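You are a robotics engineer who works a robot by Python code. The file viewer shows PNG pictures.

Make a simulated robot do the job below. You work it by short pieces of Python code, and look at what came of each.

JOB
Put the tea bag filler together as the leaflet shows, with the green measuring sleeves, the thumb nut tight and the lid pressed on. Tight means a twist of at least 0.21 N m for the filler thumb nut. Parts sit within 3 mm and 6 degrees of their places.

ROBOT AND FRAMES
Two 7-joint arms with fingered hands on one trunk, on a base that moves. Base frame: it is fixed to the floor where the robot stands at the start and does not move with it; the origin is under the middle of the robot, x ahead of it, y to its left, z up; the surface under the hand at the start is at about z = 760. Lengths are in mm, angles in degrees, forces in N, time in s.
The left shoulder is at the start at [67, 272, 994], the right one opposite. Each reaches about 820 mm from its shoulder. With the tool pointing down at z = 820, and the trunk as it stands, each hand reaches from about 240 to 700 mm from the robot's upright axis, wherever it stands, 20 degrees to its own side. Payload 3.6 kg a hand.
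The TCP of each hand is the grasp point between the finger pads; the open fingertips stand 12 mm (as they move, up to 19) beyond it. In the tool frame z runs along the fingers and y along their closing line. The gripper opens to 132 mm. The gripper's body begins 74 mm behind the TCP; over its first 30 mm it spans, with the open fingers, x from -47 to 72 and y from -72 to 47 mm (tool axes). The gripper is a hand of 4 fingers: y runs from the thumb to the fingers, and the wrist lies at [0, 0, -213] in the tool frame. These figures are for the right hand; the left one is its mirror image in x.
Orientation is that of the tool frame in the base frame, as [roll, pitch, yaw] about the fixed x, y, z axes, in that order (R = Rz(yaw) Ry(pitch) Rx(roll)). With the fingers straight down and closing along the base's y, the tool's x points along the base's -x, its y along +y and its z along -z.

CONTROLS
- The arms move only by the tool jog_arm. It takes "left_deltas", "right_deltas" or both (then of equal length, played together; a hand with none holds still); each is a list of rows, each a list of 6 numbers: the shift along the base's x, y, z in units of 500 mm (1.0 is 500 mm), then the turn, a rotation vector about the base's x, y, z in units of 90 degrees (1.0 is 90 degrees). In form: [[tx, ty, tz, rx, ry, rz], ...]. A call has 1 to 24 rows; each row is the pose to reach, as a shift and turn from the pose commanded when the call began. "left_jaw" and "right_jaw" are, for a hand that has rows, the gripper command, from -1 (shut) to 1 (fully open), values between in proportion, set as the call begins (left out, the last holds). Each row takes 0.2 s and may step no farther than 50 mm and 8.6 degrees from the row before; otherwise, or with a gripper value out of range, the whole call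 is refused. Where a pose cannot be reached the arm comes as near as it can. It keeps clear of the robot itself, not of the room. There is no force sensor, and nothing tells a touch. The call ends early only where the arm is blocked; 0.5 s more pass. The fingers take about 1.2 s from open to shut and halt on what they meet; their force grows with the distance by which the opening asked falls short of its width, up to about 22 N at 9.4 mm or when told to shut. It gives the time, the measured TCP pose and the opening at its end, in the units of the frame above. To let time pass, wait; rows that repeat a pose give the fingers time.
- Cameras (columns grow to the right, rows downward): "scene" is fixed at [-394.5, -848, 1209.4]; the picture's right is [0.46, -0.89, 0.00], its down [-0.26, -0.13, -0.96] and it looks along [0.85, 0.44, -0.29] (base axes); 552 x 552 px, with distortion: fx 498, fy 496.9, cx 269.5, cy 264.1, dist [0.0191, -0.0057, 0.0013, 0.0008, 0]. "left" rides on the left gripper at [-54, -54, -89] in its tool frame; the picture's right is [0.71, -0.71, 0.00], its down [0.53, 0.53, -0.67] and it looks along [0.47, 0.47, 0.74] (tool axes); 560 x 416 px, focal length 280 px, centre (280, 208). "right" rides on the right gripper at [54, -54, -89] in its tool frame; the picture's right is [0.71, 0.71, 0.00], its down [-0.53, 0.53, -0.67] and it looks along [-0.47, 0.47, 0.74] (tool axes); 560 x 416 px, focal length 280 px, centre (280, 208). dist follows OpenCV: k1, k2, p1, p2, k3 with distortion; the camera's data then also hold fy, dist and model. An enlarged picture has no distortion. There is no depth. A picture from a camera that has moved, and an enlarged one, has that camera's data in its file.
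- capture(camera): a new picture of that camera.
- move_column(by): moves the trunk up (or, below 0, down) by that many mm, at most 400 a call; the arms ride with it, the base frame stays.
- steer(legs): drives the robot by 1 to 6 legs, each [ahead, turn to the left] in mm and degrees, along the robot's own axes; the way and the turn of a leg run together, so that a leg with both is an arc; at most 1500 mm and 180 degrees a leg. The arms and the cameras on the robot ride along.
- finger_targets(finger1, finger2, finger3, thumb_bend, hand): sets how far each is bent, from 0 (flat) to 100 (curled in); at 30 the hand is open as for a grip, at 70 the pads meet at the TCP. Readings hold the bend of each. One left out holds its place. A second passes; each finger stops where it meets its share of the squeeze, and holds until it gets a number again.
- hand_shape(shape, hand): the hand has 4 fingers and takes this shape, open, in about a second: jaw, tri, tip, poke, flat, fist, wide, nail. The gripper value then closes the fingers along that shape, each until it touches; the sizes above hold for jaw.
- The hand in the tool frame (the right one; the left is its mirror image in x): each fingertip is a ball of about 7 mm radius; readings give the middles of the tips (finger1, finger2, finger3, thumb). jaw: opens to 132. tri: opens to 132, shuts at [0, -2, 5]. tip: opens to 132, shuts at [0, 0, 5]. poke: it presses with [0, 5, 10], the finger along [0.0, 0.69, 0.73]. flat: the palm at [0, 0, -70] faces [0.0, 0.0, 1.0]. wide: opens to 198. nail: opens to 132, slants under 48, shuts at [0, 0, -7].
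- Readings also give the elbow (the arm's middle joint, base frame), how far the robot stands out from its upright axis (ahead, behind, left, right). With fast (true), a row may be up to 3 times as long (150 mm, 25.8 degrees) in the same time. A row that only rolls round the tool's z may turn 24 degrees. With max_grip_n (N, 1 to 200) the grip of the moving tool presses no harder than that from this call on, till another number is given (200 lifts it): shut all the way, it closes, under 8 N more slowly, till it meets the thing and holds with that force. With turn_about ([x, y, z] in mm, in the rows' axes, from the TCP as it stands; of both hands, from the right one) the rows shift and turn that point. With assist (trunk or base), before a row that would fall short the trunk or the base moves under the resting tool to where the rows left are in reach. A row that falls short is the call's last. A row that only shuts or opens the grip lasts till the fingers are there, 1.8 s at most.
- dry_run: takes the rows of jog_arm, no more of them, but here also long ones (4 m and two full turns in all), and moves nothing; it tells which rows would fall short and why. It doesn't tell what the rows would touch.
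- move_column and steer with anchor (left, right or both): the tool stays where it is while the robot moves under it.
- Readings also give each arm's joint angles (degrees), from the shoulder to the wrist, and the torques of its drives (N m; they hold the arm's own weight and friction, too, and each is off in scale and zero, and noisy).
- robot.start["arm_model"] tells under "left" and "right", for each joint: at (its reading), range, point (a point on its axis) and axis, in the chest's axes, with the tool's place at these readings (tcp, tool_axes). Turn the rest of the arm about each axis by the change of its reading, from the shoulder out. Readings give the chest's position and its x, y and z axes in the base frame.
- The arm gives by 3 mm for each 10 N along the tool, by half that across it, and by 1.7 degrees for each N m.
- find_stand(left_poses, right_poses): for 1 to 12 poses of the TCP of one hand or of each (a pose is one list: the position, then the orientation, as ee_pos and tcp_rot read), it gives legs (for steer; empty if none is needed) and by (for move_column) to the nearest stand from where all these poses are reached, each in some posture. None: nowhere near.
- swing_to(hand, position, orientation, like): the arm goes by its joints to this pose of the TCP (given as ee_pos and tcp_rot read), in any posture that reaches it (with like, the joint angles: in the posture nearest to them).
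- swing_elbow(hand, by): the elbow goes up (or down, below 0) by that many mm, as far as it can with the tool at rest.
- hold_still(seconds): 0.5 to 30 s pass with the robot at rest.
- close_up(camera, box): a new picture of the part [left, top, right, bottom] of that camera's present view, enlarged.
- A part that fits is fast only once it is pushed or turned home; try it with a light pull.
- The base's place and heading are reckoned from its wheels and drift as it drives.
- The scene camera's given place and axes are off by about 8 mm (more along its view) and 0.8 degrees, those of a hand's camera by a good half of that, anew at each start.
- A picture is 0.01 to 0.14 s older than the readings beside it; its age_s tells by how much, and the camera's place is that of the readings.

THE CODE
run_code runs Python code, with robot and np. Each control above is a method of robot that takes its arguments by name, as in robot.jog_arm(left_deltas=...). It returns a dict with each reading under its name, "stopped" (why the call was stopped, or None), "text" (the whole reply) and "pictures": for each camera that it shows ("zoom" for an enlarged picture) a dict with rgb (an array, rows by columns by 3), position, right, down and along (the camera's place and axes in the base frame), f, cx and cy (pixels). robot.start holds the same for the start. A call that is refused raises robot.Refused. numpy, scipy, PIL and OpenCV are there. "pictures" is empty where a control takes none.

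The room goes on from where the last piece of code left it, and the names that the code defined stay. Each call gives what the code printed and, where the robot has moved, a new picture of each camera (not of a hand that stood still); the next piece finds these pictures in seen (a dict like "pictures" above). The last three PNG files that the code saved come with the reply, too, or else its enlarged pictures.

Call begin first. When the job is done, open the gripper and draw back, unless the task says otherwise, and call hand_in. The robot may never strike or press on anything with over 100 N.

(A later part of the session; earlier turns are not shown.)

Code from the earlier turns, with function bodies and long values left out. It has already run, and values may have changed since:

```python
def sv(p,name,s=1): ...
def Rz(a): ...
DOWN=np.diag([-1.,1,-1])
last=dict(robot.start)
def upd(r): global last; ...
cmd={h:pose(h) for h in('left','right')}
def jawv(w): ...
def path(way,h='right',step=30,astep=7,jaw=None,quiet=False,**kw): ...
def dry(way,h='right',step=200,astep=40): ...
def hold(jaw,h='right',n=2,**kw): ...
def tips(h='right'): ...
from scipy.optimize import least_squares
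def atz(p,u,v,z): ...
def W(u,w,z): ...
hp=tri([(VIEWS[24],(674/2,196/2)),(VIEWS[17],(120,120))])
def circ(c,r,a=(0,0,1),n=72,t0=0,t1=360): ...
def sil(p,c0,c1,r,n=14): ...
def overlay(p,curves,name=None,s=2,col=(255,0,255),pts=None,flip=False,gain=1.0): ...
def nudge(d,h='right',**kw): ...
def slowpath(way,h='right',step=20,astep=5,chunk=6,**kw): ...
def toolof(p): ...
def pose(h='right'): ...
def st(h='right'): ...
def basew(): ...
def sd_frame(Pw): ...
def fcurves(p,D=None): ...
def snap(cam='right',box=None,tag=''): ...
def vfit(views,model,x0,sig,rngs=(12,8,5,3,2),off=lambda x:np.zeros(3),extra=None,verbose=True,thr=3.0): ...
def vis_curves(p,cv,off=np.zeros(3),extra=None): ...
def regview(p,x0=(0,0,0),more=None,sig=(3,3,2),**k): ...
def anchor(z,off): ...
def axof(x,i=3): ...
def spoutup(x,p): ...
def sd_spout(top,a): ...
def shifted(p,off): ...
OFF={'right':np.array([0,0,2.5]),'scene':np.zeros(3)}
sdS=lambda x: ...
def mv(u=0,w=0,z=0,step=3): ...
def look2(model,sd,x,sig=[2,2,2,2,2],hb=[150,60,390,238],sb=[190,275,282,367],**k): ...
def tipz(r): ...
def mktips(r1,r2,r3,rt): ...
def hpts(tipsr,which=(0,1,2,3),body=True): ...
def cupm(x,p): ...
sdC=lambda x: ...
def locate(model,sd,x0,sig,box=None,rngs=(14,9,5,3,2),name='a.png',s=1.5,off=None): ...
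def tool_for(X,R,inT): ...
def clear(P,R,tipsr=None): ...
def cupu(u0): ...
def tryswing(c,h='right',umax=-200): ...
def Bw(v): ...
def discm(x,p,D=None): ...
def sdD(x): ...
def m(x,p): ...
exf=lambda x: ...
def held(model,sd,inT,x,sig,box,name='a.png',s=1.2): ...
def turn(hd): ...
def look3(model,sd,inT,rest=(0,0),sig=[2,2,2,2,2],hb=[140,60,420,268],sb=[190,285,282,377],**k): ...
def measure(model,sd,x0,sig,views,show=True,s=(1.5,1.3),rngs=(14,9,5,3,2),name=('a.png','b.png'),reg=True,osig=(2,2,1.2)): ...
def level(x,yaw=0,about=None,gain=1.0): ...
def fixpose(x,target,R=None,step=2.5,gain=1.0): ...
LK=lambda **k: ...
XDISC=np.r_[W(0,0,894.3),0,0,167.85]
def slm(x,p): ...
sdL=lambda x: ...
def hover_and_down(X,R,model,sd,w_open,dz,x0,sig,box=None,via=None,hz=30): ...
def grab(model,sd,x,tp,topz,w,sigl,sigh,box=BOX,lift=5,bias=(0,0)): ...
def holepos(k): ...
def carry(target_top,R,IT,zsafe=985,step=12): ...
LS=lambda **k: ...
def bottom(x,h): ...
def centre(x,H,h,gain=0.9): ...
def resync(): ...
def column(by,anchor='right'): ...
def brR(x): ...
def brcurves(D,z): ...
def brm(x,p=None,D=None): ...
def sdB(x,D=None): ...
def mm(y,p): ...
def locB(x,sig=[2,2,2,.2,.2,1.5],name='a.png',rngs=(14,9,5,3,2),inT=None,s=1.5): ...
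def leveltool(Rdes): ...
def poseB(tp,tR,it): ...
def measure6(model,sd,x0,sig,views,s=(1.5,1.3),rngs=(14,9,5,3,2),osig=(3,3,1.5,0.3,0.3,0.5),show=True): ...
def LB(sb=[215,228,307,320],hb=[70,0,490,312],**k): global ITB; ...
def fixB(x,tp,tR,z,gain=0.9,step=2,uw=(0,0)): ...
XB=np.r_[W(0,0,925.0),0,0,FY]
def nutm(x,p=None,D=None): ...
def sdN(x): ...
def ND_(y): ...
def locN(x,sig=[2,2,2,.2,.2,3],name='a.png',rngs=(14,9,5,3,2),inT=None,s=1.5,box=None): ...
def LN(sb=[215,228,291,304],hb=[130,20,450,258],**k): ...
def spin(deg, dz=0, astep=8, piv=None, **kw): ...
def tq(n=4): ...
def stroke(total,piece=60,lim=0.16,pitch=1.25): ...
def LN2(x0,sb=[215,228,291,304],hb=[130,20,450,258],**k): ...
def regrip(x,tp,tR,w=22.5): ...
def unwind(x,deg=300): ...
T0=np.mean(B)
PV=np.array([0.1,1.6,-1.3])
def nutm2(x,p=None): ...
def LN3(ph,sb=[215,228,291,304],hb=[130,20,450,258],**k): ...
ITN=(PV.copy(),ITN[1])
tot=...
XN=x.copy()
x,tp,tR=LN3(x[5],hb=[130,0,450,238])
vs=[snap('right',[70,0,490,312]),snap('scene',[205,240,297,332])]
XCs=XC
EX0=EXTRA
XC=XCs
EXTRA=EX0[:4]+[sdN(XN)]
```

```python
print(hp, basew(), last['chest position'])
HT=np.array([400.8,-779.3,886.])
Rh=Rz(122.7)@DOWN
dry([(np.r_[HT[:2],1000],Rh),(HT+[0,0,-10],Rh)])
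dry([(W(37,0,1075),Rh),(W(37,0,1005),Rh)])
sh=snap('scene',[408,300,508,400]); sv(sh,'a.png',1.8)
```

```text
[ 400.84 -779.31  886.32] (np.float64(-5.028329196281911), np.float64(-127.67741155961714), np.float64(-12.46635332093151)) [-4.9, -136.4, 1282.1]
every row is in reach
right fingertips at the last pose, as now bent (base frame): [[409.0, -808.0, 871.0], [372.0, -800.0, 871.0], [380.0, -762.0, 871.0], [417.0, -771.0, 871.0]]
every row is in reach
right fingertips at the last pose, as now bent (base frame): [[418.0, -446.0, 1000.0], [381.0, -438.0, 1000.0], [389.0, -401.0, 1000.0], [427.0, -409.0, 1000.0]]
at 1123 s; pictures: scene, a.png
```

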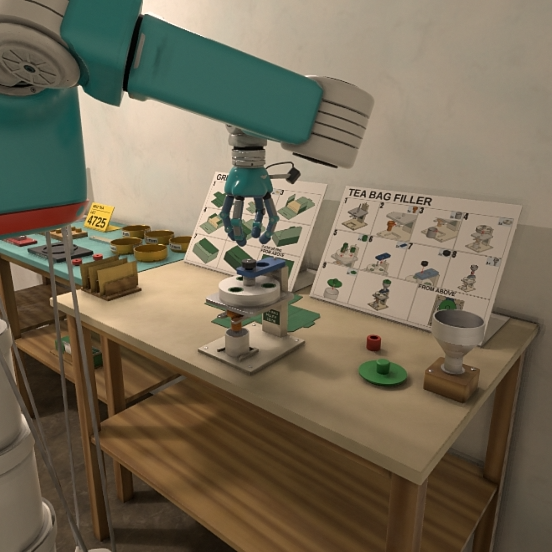

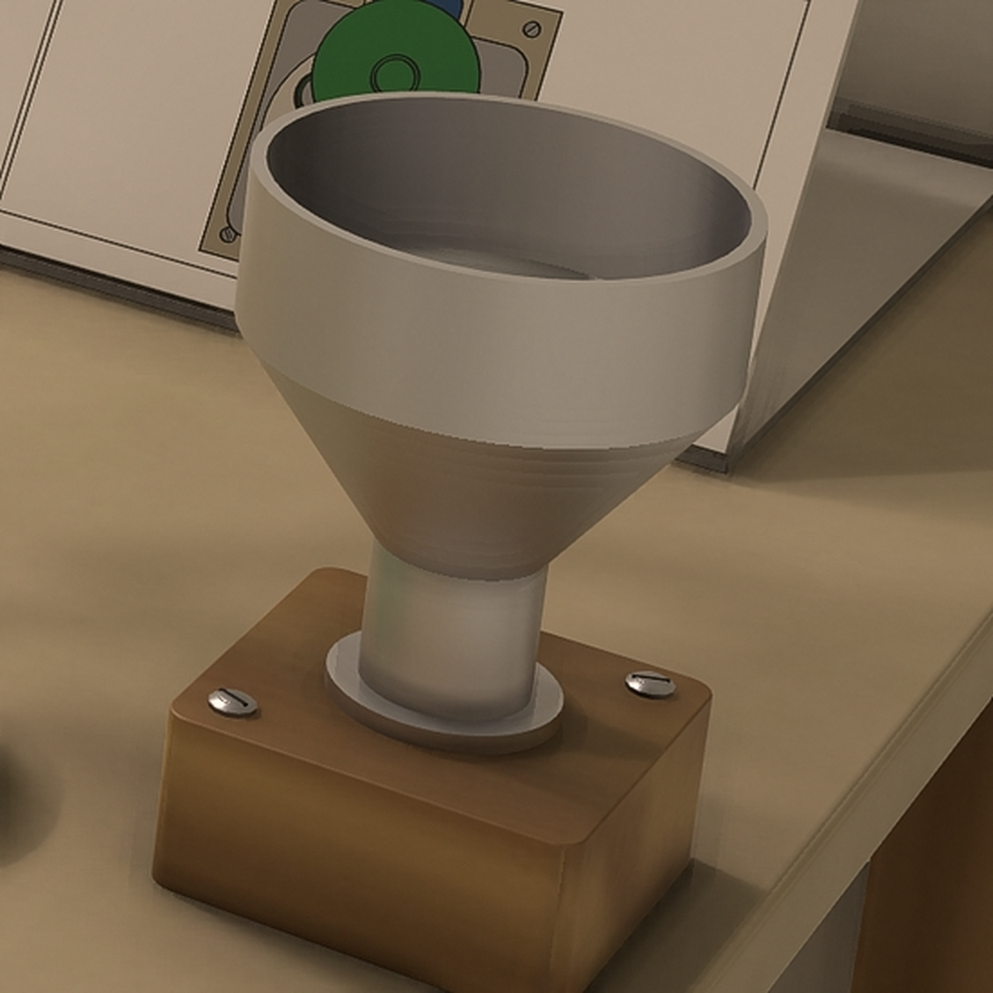

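```python
Rh=Rz(73)@DOWN
slowpath([(np.r_[cmd['right'][0][:2],1010],cmd['right'][1]),(np.r_[HT[:2],1000],Rh),(HT+[0,0,45],Rh)],step=12,jaw=jawv(100)); leveltool(Rh)
zh=snap('right',[150,0,430,208]); zs=shifted(zh,OFF['right']); ss=shifted(snap('scene',[408,300,508,400]),OFF['scene'])
HD=dict(R=39.5,ri=37.3,hc=27.,hn=62.,rn=14.,rc=19.,h1=87.4,h2=90.3,hb=120.,rt=14.)
def hopm(x,p,D=None,tube=True):
    D=D or HD; c=np.array(x[:3]); a=axof(x); z=lambda h:c-h*a
    C=[circ(c,D['R'],a,n=100),circ(c,D['ri'],a,n=100),circ(z(D['hc']),D['R'],a,n=80),circ(z(D['hn']),D['rn'],a,n=30),circ(z(D['h1']),D['rc'],a,n=50),circ(z(D['h2']),D['rc'],a,n=50)]
    C+=sil(p,z(2),z(D['hc']-2),D['R'],12)+sil(p,z(D['hn']+2),z(D['h1']-2),D['rn'],14)
    if tube: C+=[circ(z(D['hb']),D['rt'],a,n=50)]+sil(p,z(D['h2']+2),z(D['hb']-2),D['rt'],20)
    return C
def sdH(x,D=None):
    D=D or HD; c=np.array(x[:3]); a=axof(x)
    def f(P):
        Q=P-c; h=-(Q@a); r=np.linalg.norm(Q+h[...,None]*a,axis=-1)
        Ro=np.interp(h,[D['hc'],D['hn'],D['h1']-.01,D['h1'],D['h2'],D['h2']+.01],[D['R'],D['rn'],D['rn'],D['rc'],D['rc'],D['rt']])
        Ri=np.interp(h,[D['hc'],D['hn']],[D['ri'],D['rn']-2])
        return np.maximum.reduce([(r-Ro),Ri-r,-h,h-D['hb']])
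    return f
hk=['R','ri','hc','hn','rn','rc','h1','h2']
def HD_(y): D=dict(HD); D.update(zip(hk,y[8:])); return D
mh=lambda y,p:[c+(y[5:8] if p['cam']=='scene' else 0) for c in hopm(y[:5],p,HD_(y),tube=False)]
y=np.r_[HT,0,0,0,0,0,[HD[k] for k in hk]]
y=vfit([zs,ss],mh,y,[3,3,1,.3,.3,1.5,1.5,1]+[2]*8,rngs=(14,9,5,3,2),extra=lambda y:[sdH(y[:5],HD_(y))],thr=2)
overlay(zs,vis_curves(zs,mh(y,zs),extra=[sdH(y[:5],HD_(y))]),'a.png',s=1.6); overlay(ss,vis_curves(ss,mh(y,ss),y[5:8],extra=[sdH(y[:5],HD_(y))]),'b.png',s=1.4)
```

```text
right t 1134.7 world [ 400.25 -779.74  930.1 ] local [ 104.74 -355.95  930.1 ] rpy [ 179.7     0.   -106.87] w 100.2 q [53.6, 55.9, -53.9, 42.3, -99.3, 78.1, -1.4] stop None
vfit [ 403.43 -778.83  880.8     0.01   -0.12   -0.03   -2.36    6.53   39.63   37.06   27.76   62.     13.88   18.85   90.27   90.27] inl 351/378 med 0.10
at 1135 s; pictures: scene, right, a.png, b.png
```

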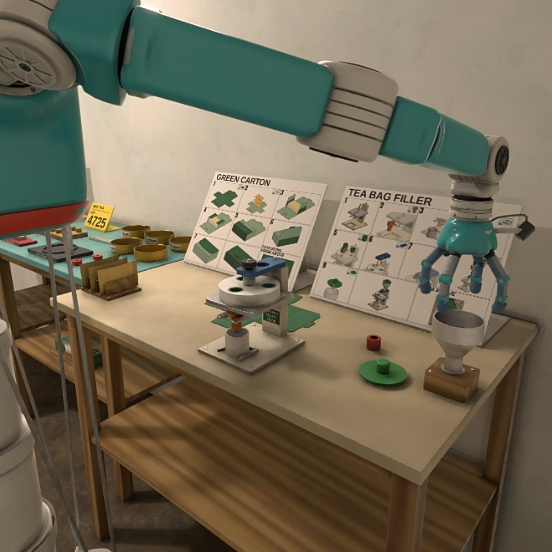

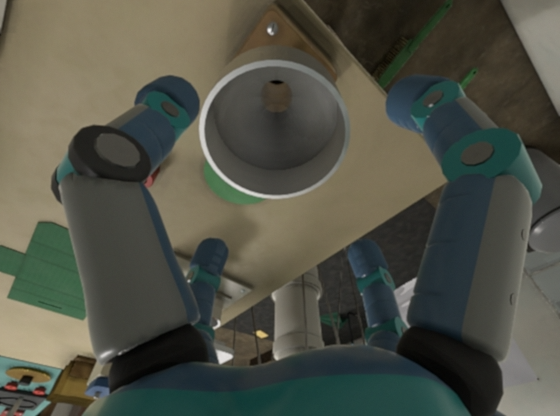

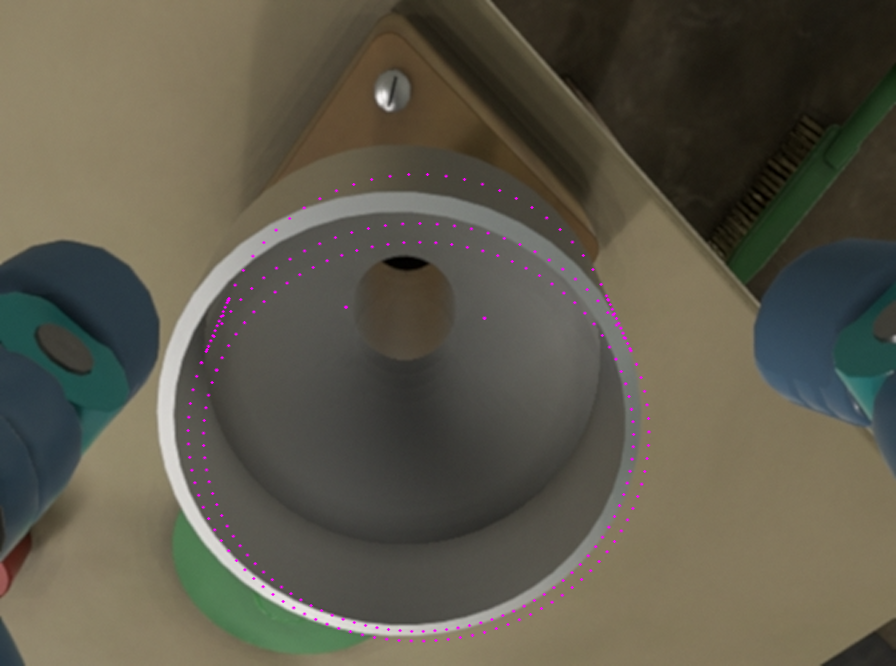

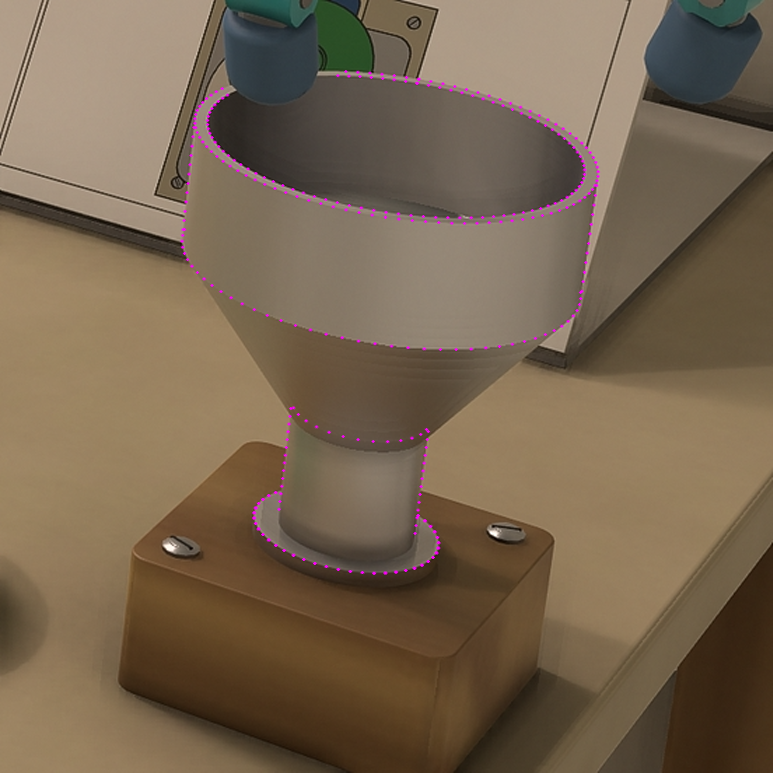

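```python
pts=[(159,410),(638,405),(400,192),(410,636),(230,258),(570,255)]
for zz in (884,886,888,890):
    Q=np.array([atz(zs,u/1.6,v/1.6,zz) for u,v in pts[:4]]); s=least_squares(lambda c:np.hypot(Q[:,0]-c[0],Q[:,1]-c[1])-c[2],[400,-780,40]); print(zz,s.x,s.fun)
Q=np.array([atz(zs,u/1.6,v/1.6,887) for u,v in pts[:4]]); s=least_squares(lambda c:np.hypot(Q[:,0]-c[0],Q[:,1]-c[1])-c[2],[400,-780,40]).x
HD.update(R=39.7,ri=37.15,hc=27.8,hn=64.5,h1=90.3,h2=93.3,hb=123.)
c0=np.r_[s[:2],887]; y=np.r_[c0,0,0,np.array([403.4,-781.2,887.3])-c0,[HD[k] for k in hk]]
y=vfit([zs,ss],mh,y,[3,3,2,.3,.3,2,2,2]+[2]*8,rngs=(5,4,3,2),extra=lambda y:[sdH(y[:5],HD_(y))],thr=2)
overlay(zs,vis_curves(zs,mh(y,zs),extra=[sdH(y[:5],HD_(y))]),'a.png',s=1.6); overlay(ss,vis_curves(ss,mh(y,ss),y[5:8],extra=[sdH(y[:5],HD_(y))]),'b.png',s=1.4); print(toolof(zs)[0],OFF)
```

```text
884 [ 408.39 -781.15   39.96] [-0.18 -0.19  0.23  0.15]
886 [ 408.87 -782.13   39.38] [-0.18 -0.19  0.23  0.15]
888 [ 409.35 -783.11   38.79] [-0.18 -0.19  0.22  0.15]
890 [ 409.83 -784.09   38.2 ] [-0.18 -0.19  0.22  0.14]
vfit [ 408.71 -782.1   885.57    0.02   -0.12   -5.7     0.88    1.92   39.63   37.03   27.75   64.48   13.85   18.83   90.23   93.6 ] inl 539/555 med 0.21
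[ 400.5  -781.13  928.24] {'right': array([-0.74,  0.67,  2.81]), 'scene': array([0.15, 0.15, 0.15])}
at 1135 s; pictures: a.png, b.png
```

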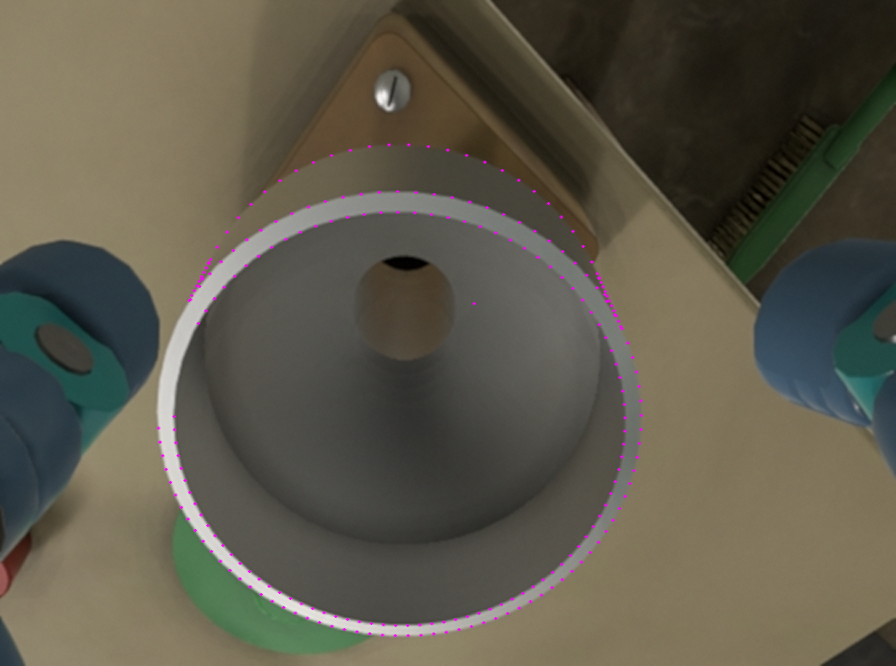

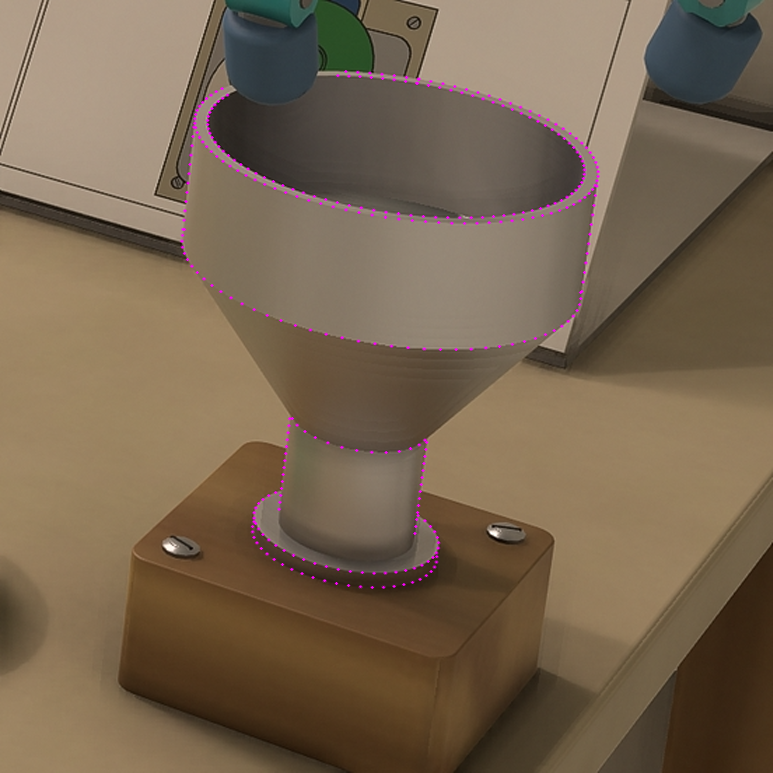

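```python
HD={k:float(v) for k,v in HD_(y).items()}; xh=y[:5].copy()
def inner(x,q): c=np.array(x[:3]); a=axof(x); return [circ(c-q[0]*a,HD['ri'],a,n=80),circ(c-q[1]*a,q[2],a,n=50)]
def sdH(x,D=None):
    D=D or HD; c=np.array(x[:3]); a=axof(x)
    def f(P):
        Q=P-c; h=-(Q@a); r=np.linalg.norm(Q+h[...,None]*a,axis=-1)
        Ro=np.interp(h,[D['hc'],D['hn'],D['h1']-.01,D['h1'],D['h2'],D['h2']+.01],[D['R'],D['rn'],D['rn'],D['rc'],D['rc'],D['rt']])
        Ri=np.interp(h,[QI[0]+.3,QI[1]+.3],[D['ri']+.2,QI[2]+.2])
        return np.maximum.reduce([(r-Ro),Ri-r,-h,h-D['hb']])
    return f
QI=np.array([27.3,64,11.3])
QI=vfit([zs],lambda q,p:inner(xh,q),QI,[3,3,2],rngs=(9,5,3,2),extra=lambda q:[],thr=0.8)
def hopf(x,p,tube=True): return hopm(x,p,tube=tube)+(inner(x,QI) if p['cam']=='right' else [])
HB=[110,20,450,273]
def locH(x,sig=[2,2,2,.2,.2],name='a.png',rngs=(14,9,5,3,2),inT=None,s=1.5,tube=False):
    z=snap('right',HB); zs=shifted(z,OFF['right']); tp,tR=toolof(zs); x0=np.array(x,float) if inT is None else poseB(tp,tR,inT)[:5]
    m=lambda x,p:hopf(x,p,tube)
    x=vfit([zs],m,x0,sig,rngs=rngs,extra=lambda x:[sdH(x)]+EXTRA,thr=1.2); Rr=brR(np.r_[x,0])
    it=(tR.T@(x[:3]-tp),tR.T@Rr)
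    print('  in tool',it[0],'axis in tool',it[1][:2,2]*57.3,'axis',x[3:5])
    if name: overlay(zs,vis_curves(zs,m(x,zs),extra=[sdH(x)]+EXTRA),name,s=s)
    return x,tp,it
tp=toolof(zs)[0]; nudge((xh[:3]-tp)*[1,1,0],step=4); nudge([0,0,-25],step=6)
xh,tp,it=locH(xh,name=None,rngs=(5,4,3,2)); b=Rh@[0,0.6,0]
nudge((xh[:3]-b-tp)*[1,1,0],step=3); nudge([0,0,xh[2]-13.5-tp[2]],step=5)
xh,tp,it=locH(xh,rngs=(5,4,3,2)); st(); tips(); sv(snap('scene',[408,280,528,400]),'b.png',1.3)
```

```text
vfit [27.48 64.38 11.25] inl 91/99 med 0.24
vfit [ 408.92 -781.47  884.95   -0.01   -0.13] inl 341/349 med 0.24
  in tool [-0.8  -0.18 17.56] axis in tool [ 0.43 -0.1 ] axis [-0.01 -0.13]
vfit [ 409.48 -781.07  885.56    0.04    0.01] inl 282/300 med 0.23
  in tool [  0.98   0.69 -13.04] axis in tool [ 0.4 -0.1] axis [0.04 0.01]
right t 1139.7 world [ 408.85 -779.93  874.6 ] local [ 113.18 -354.31  874.6 ] rpy [-179.9    -0.5  -107.37] w 100.2 q [59.0, 39.3, -53.7, 8.7, -100.2, 70.7, -17.9] stop None
jaw w 100.2 bend [40.0, 40.0, 40.0, 40.0] tips [[55.8, 0.7, 6.0], [0.4, 57.0, 6.6], [-56.4, 0.1, 6.6], [-0.2, -55.4, 4.6]]
at 1140 s; pictures: scene, right, a.png, b.png
```

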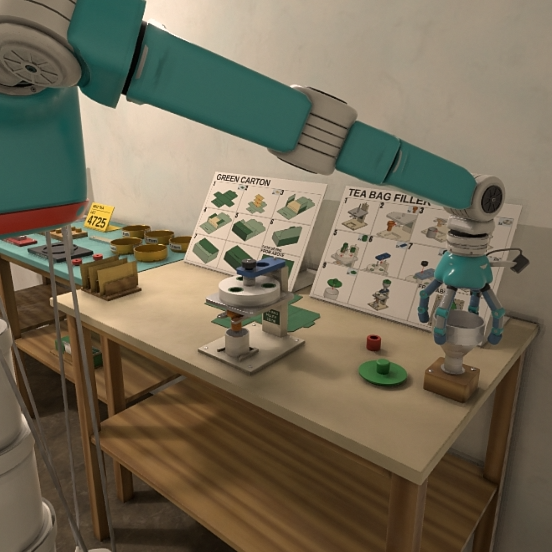

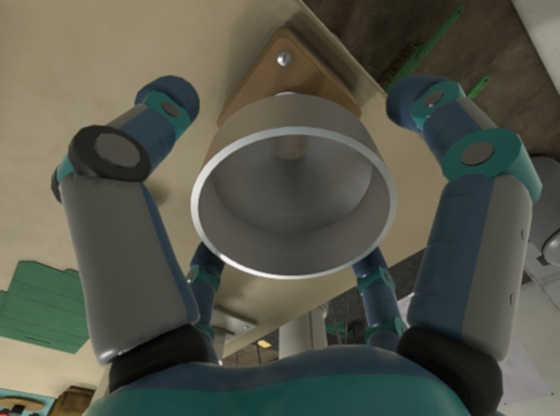

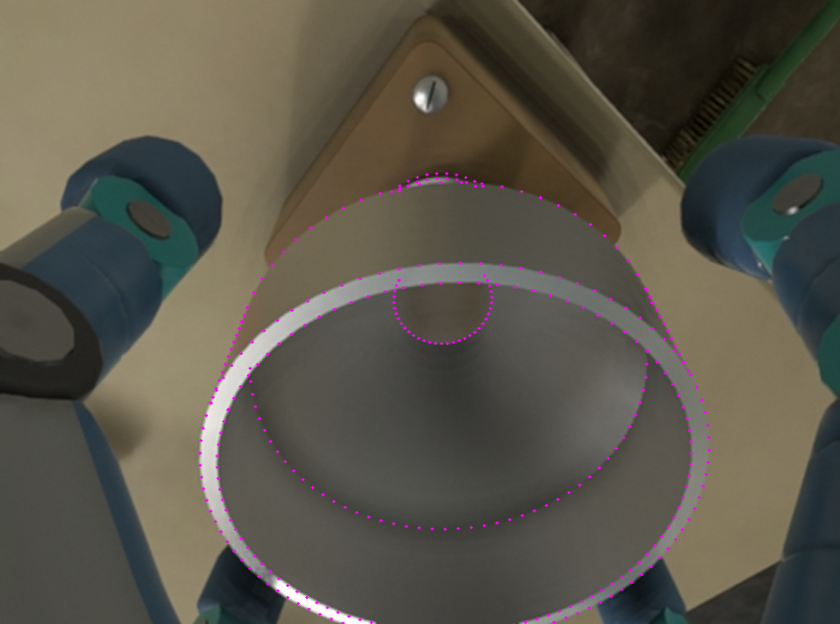

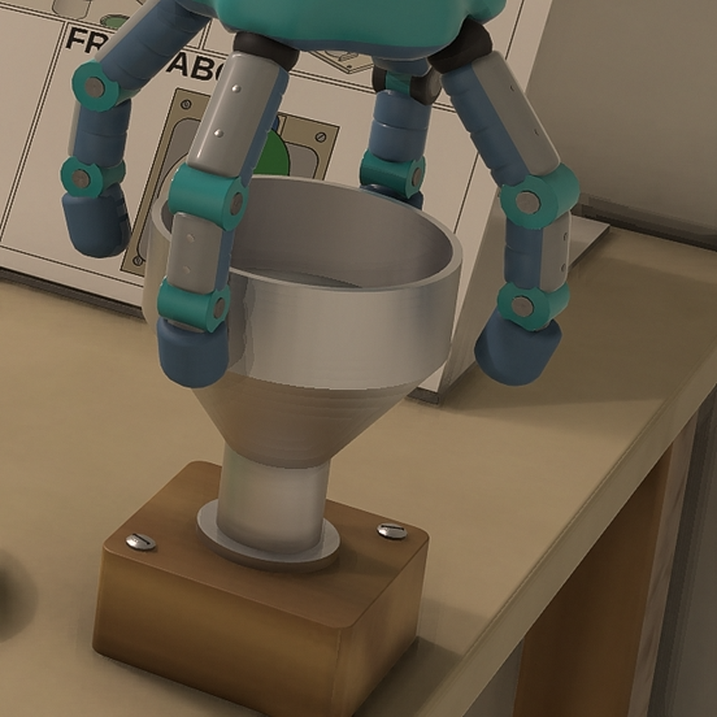

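```python
column(-50); leveltool(Rh); st()
HB=[110,40,450,293]
xh,tp,it=locH(xh,name=None,rngs=(9,5,4,3,2)); nudge(xh[:3]-b-[0,0,13.5]-tp,step=2); xh,tp,it=locH(xh,name=None,rngs=(5,4,3,2))
hold(jawv(84)); upd(robot.hold_still(seconds=0.5)); hold(jawv(72.5)); upd(robot.hold_still(seconds=1)); tips()
xh,tp,it=locH(xh,sig=[2,2,2,2,2],rngs=(5,4,3,2)); st(); sv(snap('scene',[408,280,528,400]),'b.png',1.3)
```

```text
column None [-5.3, -137.5, 1272.8]
right t 1143.5 world [ 410.96 -780.73  874.4 ] local [ 115.4  -354.64  874.4 ] rpy [-180.      0.2  -106.97] w 100.2 q [61.0, 38.5, -56.3, 4.7, -96.9, 71.4, -21.1] stop None
vfit [ 408.73 -782.99  885.37    0.03   -0.01] inl 317/337 med 0.24
  in tool [  0.15   2.07 -13.32] axis in tool [-0.32 -0.04] axis [ 0.03 -0.01]
vfit [ 408.27 -782.1   885.15   -0.08   -0.11] inl 315/336 med 0.26
  in tool [ -0.32   1.03 -12.77] axis in tool [-0.31 -0.05] axis [-0.08 -0.11]
jaw w 74.7 bend [47.0, 47.0, 47.0, 47.0] tips [[44.0, -0.2, 4.8], [0.6, 45.2, 4.8], [-43.9, 0.3, 5.0], [0.4, -43.8, 5.1]]
vfit [ 408.68 -782.3   885.23   -0.15   -0.43] inl 101/154 med 0.70
  in tool [  2.26   0.84 -14.37] axis in tool [ 0.09 -0.01] axis [-0.15 -0.43]
right t 1149.4 world [ 409.76 -782.43  875.2 ] local [ 114.59 -356.56  875.2 ] rpy [-180.      0.2  -106.97] w 74.7 q [61.9, 37.1, -56.1, 1.3, -96.7, 71.2, -23.1] stop None
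at 1149 s; pictures: scene, right, left, a.png, b.png
```

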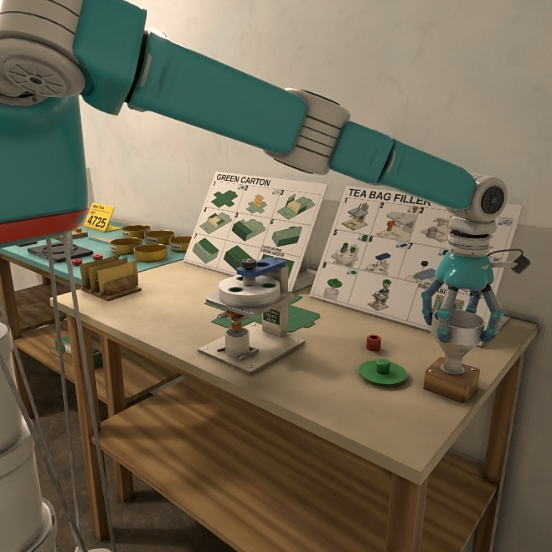

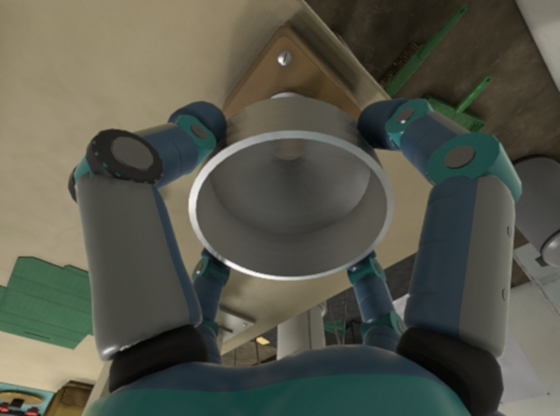

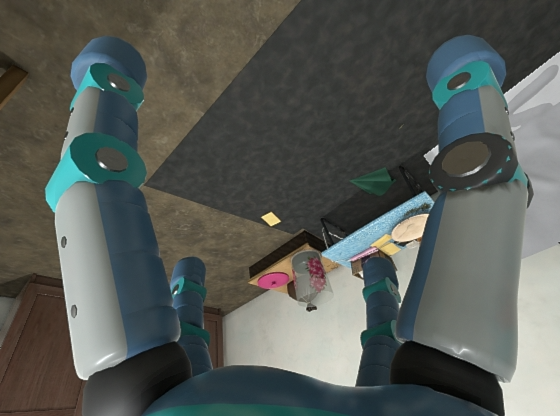

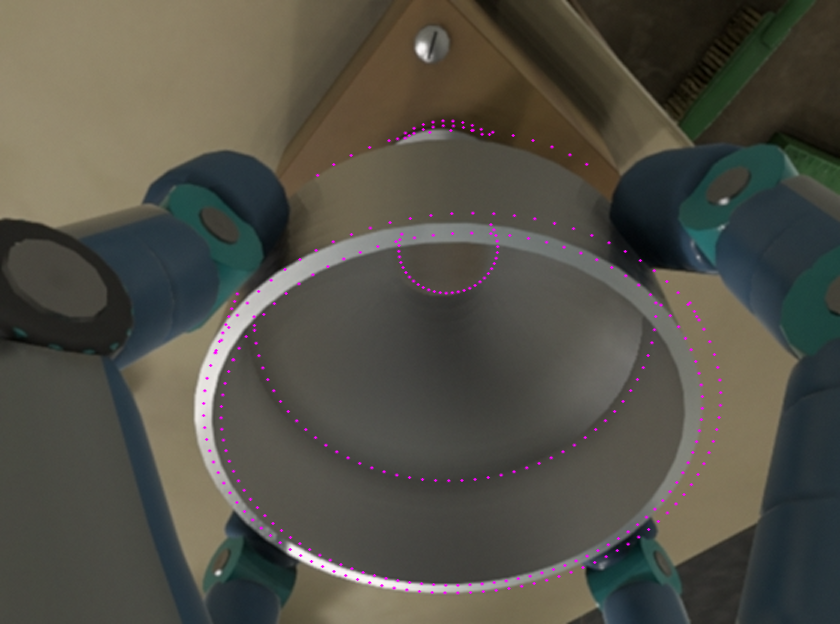

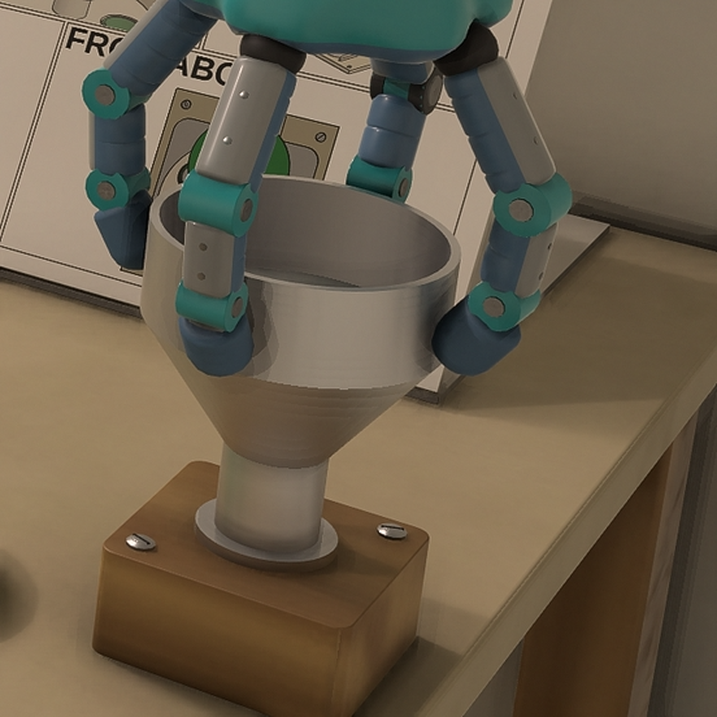

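```python
ITH=(np.array([-0.3,1.2,-13.3]),Rh.T@np.eye(3))
xh,tp,ITH=locH(xh,sig=[2,2,2,1,1],inT=ITH,name=None)
nudge([0,0,6],step=1); upd(robot.hold_still(seconds=1)); st(); tips()
xh,tp,it=locH(xh,sig=[2,2,2,1,1],inT=ITH); sv(snap('scene',[408,280,528,400]),'b.png',1.3)
```

```text
vfit [ 409.64 -779.85  884.23   -0.09   -0.06] inl 293/314 med 0.23
  in tool [ -0.35   0.64 -13.35] axis in tool [-0.28  0.04] axis [-0.09 -0.06]
right t 1152.2 world [ 409.66 -781.13  880.4 ] local [ 114.22 -355.31  880.4 ] rpy [ 179.9     0.4  -106.87] w 74.6 q [62.4, 37.4, -56.3, 1.3, -96.7, 71.8, -23.1] stop None
jaw w 74.6 bend [47.0, 47.0, 47.0, 48.0] tips [[44.0, -0.2, 4.8], [0.6, 45.2, 4.8], [-43.9, 0.3, 5.0], [0.4, -43.8, 5.1]]
vfit [ 410.09 -782.96  889.38    0.44   -0.26] inl 283/306 med 0.25
  in tool [ -0.27   0.56 -13.21] axis in tool [-0.14 -0.33] axis [ 0.44 -0.26]
at 1152 s; pictures: scene, right, a.png, b.png
```

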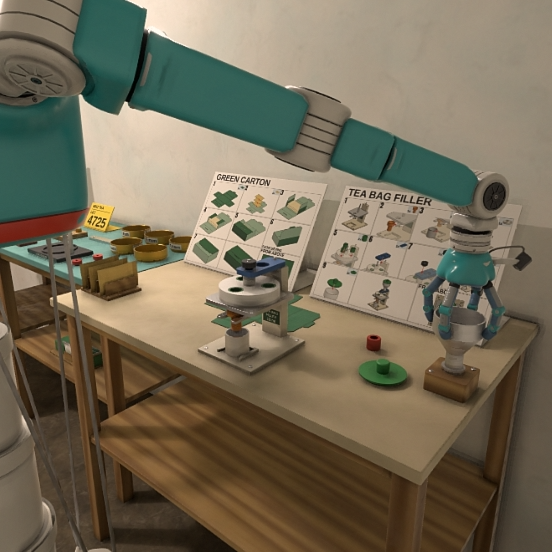

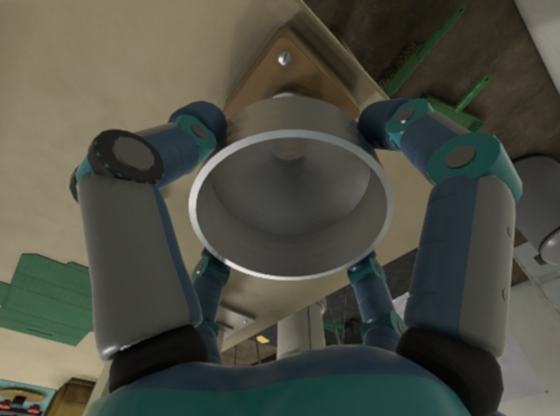

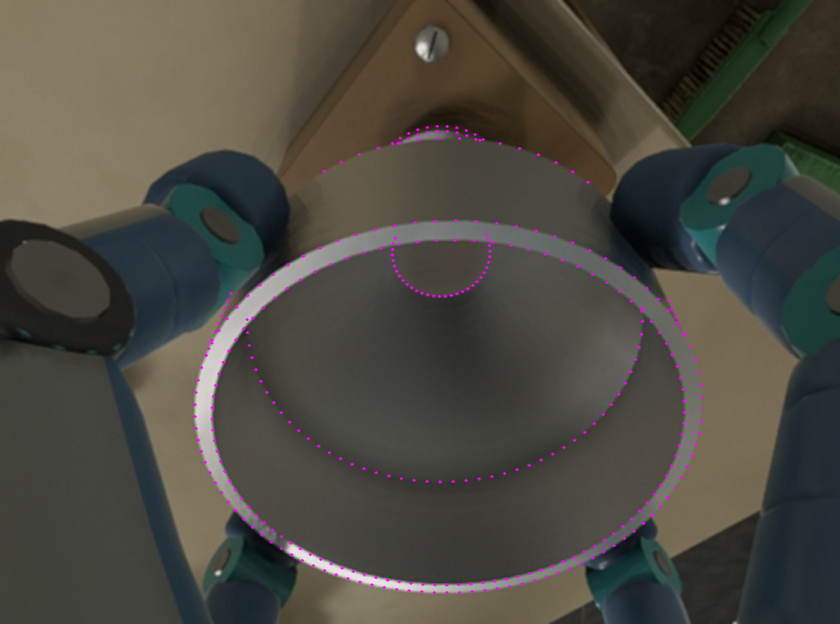

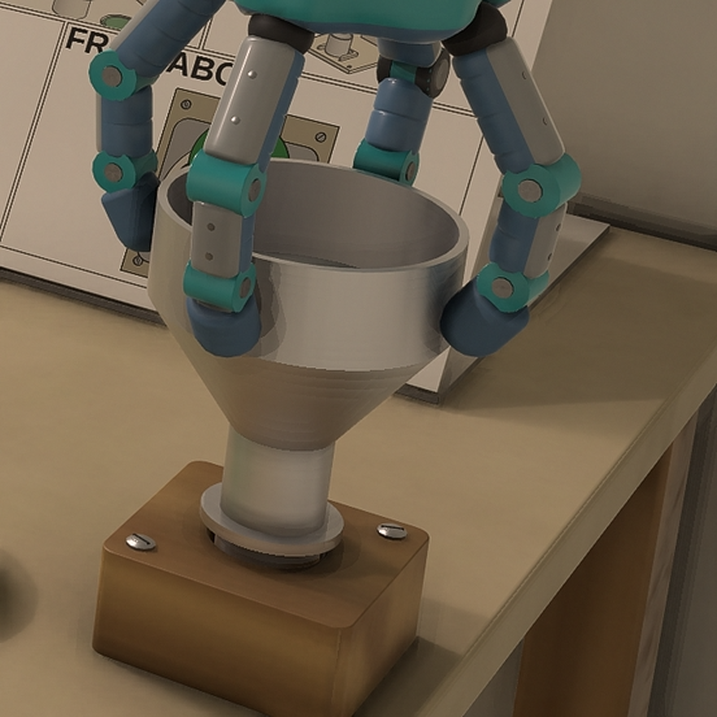

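```python
for k in range(4):
    nudge([0,0,10],step=2); st()
    xh,tp,it=locH(xh,sig=[2,2,2,1,1],inT=ITH,name=None)
    if abs(it[0][2]-ITH[0][2])>1.5 or np.hypot(*it[1][:2,2])*57.3>2: break
sv(snap('scene',[408,270,538,400]),'b.png',1.5)
```

```text
!! None t: 1153.0
left_ee_pos: [235.4, 298.6, 939.9]
left_tcp_rot: [-178.9, -12.4, 167.7]
left_width: 132.1
left_shape: jaw
left_bend: [30.0, 30.0, 30.0, 30.0]
left_fingertips: [[-72.9, 0.4, 4.8], [0.7, 73.4, 5.1], [73.2, -0.4, 4.8], [-0.1, -72.9, 4.7]]
left_joint angles: [-11.9, 114.1, -37.0, 133.6, -95.3, 47.3, -56.3]
left_joint torques: [3.01, 9.69, 2.71, 0.49, 0.08, 0.15, -0.04]
left_elbow: [158.6, 417.4, 1385.5]
right_ee_pos: [404.6, -787.6, 881.2]
right_tcp_rot: [179.9, 0.4, -106.9]
right_width: 74.6
right_shape: jaw
right_bend: [47.0, 47.0, 47.0, 47.0]
right_fingertips: [[44.0, -0.2, 4.8], [0.6
right t 1153.0 world [ 409.76 -782.53  881.2 ] local [ 114.62 -356.65  881.2 ] rpy [ 179.9     0.4  -106.87] w 74.6 q [62.6, 37.4, -56.3, 1.0, -96.7, 72.0, -23.3] stop None
vfit [ 409.32 -783.4   891.84    0.45   -0.37] inl 285/303 med 0.25
  in tool [ -0.29   0.53 -13.02] axis in tool [-0.09 -0.37] axis [ 0.45 -0.37]
right t 1154.7 world [ 412.06 -781.93  892.3 ] local [ 116.73 -355.58  892.3 ] rpy [ 179.5     0.7  -106.87] w 74.7 q [63.0, 38.7, -56.5, 3.1, -96.8, 73.7, -22.3] stop None
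vfit [ 412.1  -782.49  901.35    0.88   -0.68] inl 299/308 med 0.25
  in tool [ -0.38   0.69 -12.75] axis in tool [-0.38 -0.39] axis [ 0.88 -0.68]
!! None t: 1155.4
left_ee_pos: [235.3, 298.5, 940.0]
left_tcp_rot: [-178.9, -12.4, 167.7]
left_width: 132.1
left_shape: jaw
left_bend: [30.0, 30.0, 30.0, 30.0]
left_fingertips: [[-72.9, 0.4, 4.8], [0.7, 73.4, 5.1], [73.2, -0.4, 4.8], [-0.1, -72.9, 4.7]]
left_joint angles: [-11.9, 114.1, -37.0, 133.6, -95.3, 47.3, -56.3]
left_joint torques: [2.78, 9.75, 2.58, 0.2, 0.07, 0.16, -0.06]
left_elbow: [158.6, 417.4, 1385.5]
right_ee_pos: [406.8, -787.3, 892.3]
right_tcp_rot: [179.5, 0.7, -106.9]
right_width: 74.7
right_shape: jaw
right_bend: [47.0, 47.0, 47.0, 48.0]
right_fingertips: [[43.4, 0.1, 5.9], [-0.2,
right t 1155.4 world [ 411.96 -782.23  892.3 ] local [ 116.7  -355.89  892.3 ] rpy [ 179.5     0.7  -106.87] w 74.7 q [63.0, 38.7, -56.4, 3.1, -96.8, 73.7, -22.3] stop None
vfit [ 412.15 -782.77  901.44    0.92   -0.76] inl 299/307 med 0.25
  in tool [ -0.41   0.55 -12.76] axis in tool [-0.31 -0.47] axis [ 0.92 -0.76]
right t 1157.1 world [ 412.86 -783.93  900.2 ] local [ 117.94 -357.36  900.2 ] rpy [ 179.4     0.7  -106.87] w 74.5 q [64.4, 38.2, -56.6, 0.8, -96.8, 74.5, -23.4] stop None
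vfit [ 413.07 -784.97  909.38    1.4    -0.99] inl 302/310 med 0.25
  in tool [ -0.38   0.52 -12.72] axis in tool [-0.22 -0.9 ] axis [ 1.4  -0.99]
at 1157 s; pictures: scene, right, b.png
```

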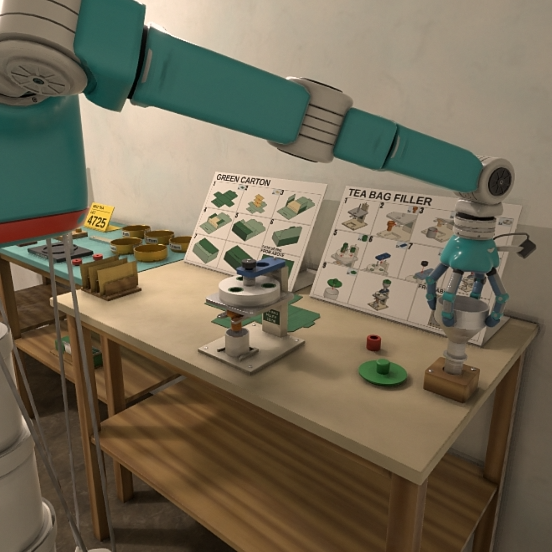

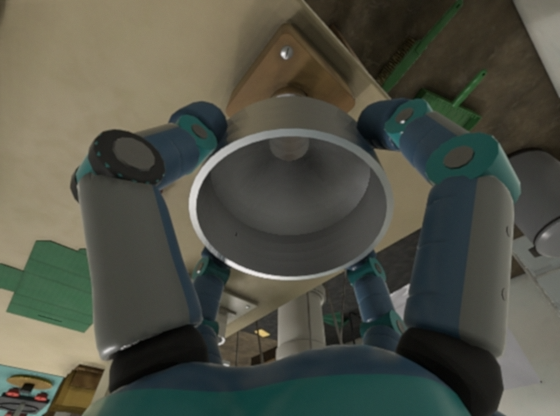

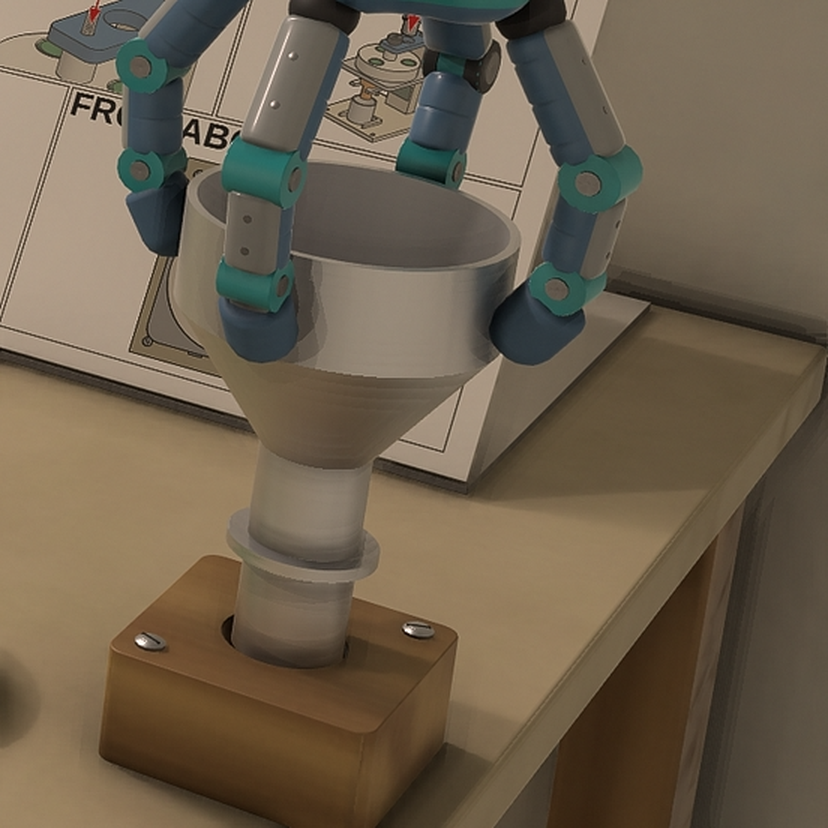

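```python
print(cmd['right'][0],pose()[0]); print([ (j['at'],j['range']) for j in robot.start['arm_model']['right']['joints']] if 'joints' in robot.start['arm_model']['right'] else robot.start['arm_model']['right'].keys())
resync()
P=np.array([409.6,-781.3,874.8])-OFF['right']
path([(P+[1,-0.5,12],Rh)],step=2); st(); xh,tp,it=locH(xh,sig=[2,2,2,1,1],inT=ITH,name=None)
path([(P+[0,0,2],Rh)],step=2); st(); xh,tp,it=locH(xh,sig=[2,2,2,1,1],inT=ITH,name=None)
sv(snap('scene',[408,280,528,400]),'b.png',1.3)
```

```text
[ 411.96 -782.23  902.3 ] [ 412.86 -783.93  900.2 ]
dict_keys(['at', 'range', 'point', 'axis', 'slides', 'tcp', 'tool_axes'])
!! None t: 1158.7
left_ee_pos: [235.3, 298.6, 939.9]
left_tcp_rot: [-178.9, -12.4, 167.7]
left_width: 132.1
left_shape: jaw
left_bend: [30.0, 30.0, 30.0, 30.0]
left_fingertips: [[-72.9, 0.4, 4.8], [0.7, 73.4, 5.1], [73.2, -0.4, 4.8], [-0.1, -72.9, 4.7]]
left_joint angles: [-11.9, 114.1, -37.0, 133.6, -95.3, 47.3, -56.3]
left_joint torques: [2.91, 9.56, 2.48, 0.36, 0.13, 0.13, 0.01]
left_elbow: [158.6, 417.4, 1385.5]
right_ee_pos: [406.2, -789.8, 898.1]
right_tcp_rot: [179.5, 0.7, -106.9]
right_width: 74.5
right_shape: jaw
right_bend: [48.0, 47.0, 47.0, 48.0]
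right_fingertips: [[43.6, -0.1, 5.1], [-0.2
right t 1158.7 world [ 411.36 -784.73  898.1 ] local [ 116.65 -358.46  898.1 ] rpy [ 179.5     0.7  -106.87] w 74.5 q [63.7, 38.7, -56.6, 2.3, -96.8, 74.3, -22.7] stop None
right t 1158.7 world [ 411.36 -784.73  898.1 ] local [ 116.65 -358.46  898.1 ] rpy [ 179.5     0.7  -106.87] w 74.5 q [63.7, 38.7, -56.6, 2.3, -96.8, 74.3, -22.7] stop None
vfit [ 413.37 -785.85  908.28    1.42   -1.07] inl 301/310 med 0.25
  in tool [ -0.44   0.5  -13.02] axis in tool [-0.2 -1. ] axis [ 1.42 -1.07]
right t 1161.8 world [ 411.46 -781.93  875.4 ] local [ 116.15 -355.7   875.4 ] rpy [-179.9    -0.1  -106.77] w 74.2 q [58.0, 40.9, -44.7, 13.0, -109.0, 73.4, -16.6] stop None
right t 1161.8 world [ 411.46 -781.93  875.4 ] local [ 116.15 -355.7   875.4 ] rpy [-179.9    -0.1  -106.77] w 74.2 q [58.0, 40.9, -44.7, 13.0, -109.0, 73.4, -16.6] stop None
vfit [ 411.6  -781.44  884.99    0.62   -0.28] inl 292/313 med 0.23
  in tool [ -0.44   0.63 -13.21] axis in tool [ 0.13 -0.6 ] axis [ 0.62 -0.28]
at 1162 s; pictures: scene, right, b.png
```

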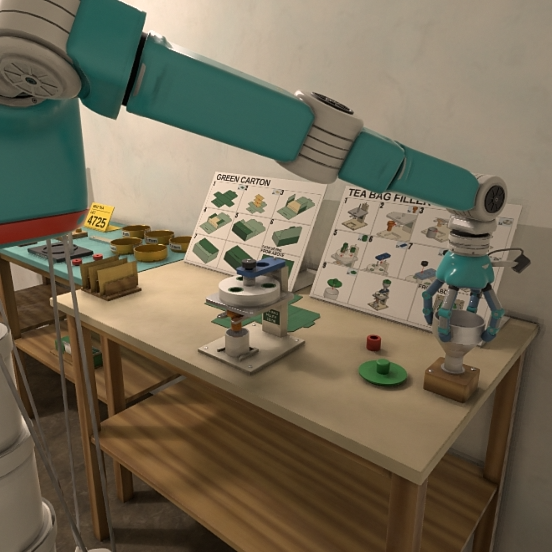

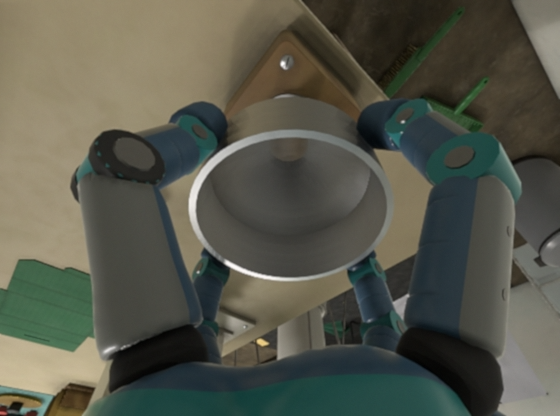

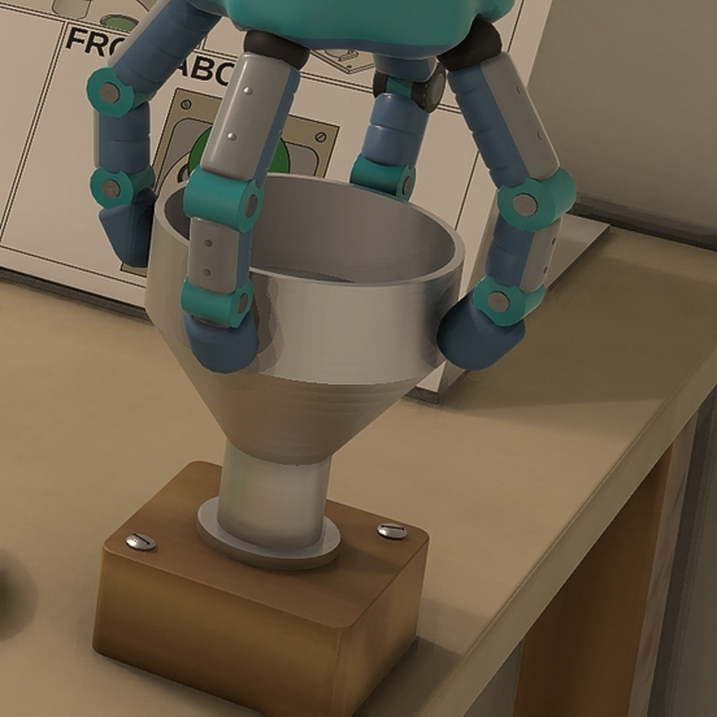

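```python
nudge([-1,0,-0.8]); hold(jawv(108)); upd(robot.hold_still(seconds=0.7)); tips()
column(70,anchor=None); st()
print(robot.start['arm_model']['right']['range'])
```

```text
jaw w 106.5 bend [37.0, 37.0, 37.0, 38.0] tips [[59.6, 0.2, 5.4], [0.3, 59.7, 4.9], [-60.0, 0.2, 5.5], [0.3, -60.3, 4.9]]
column None [-3.8, -135.6, 1341.8]
right t 1166.8 world [ 410.46 -781.63  941.4 ] local [ 115.11 -355.63  941.4 ] rpy [ 179.8     0.   -106.87] w 106.5 q [61.1, 40.4, -75.0, 8.8, -79.4, 70.2, -18.7] stop None
[[-66.0, 170.0], [-23.0, 147.0], [-147.0, 147.0], [2.0, 144.0], [-164.0, 164.0], [-115.0, 115.0], [-172.0, 172.0]]
at 1167 s; pictures: scene, right, left
```

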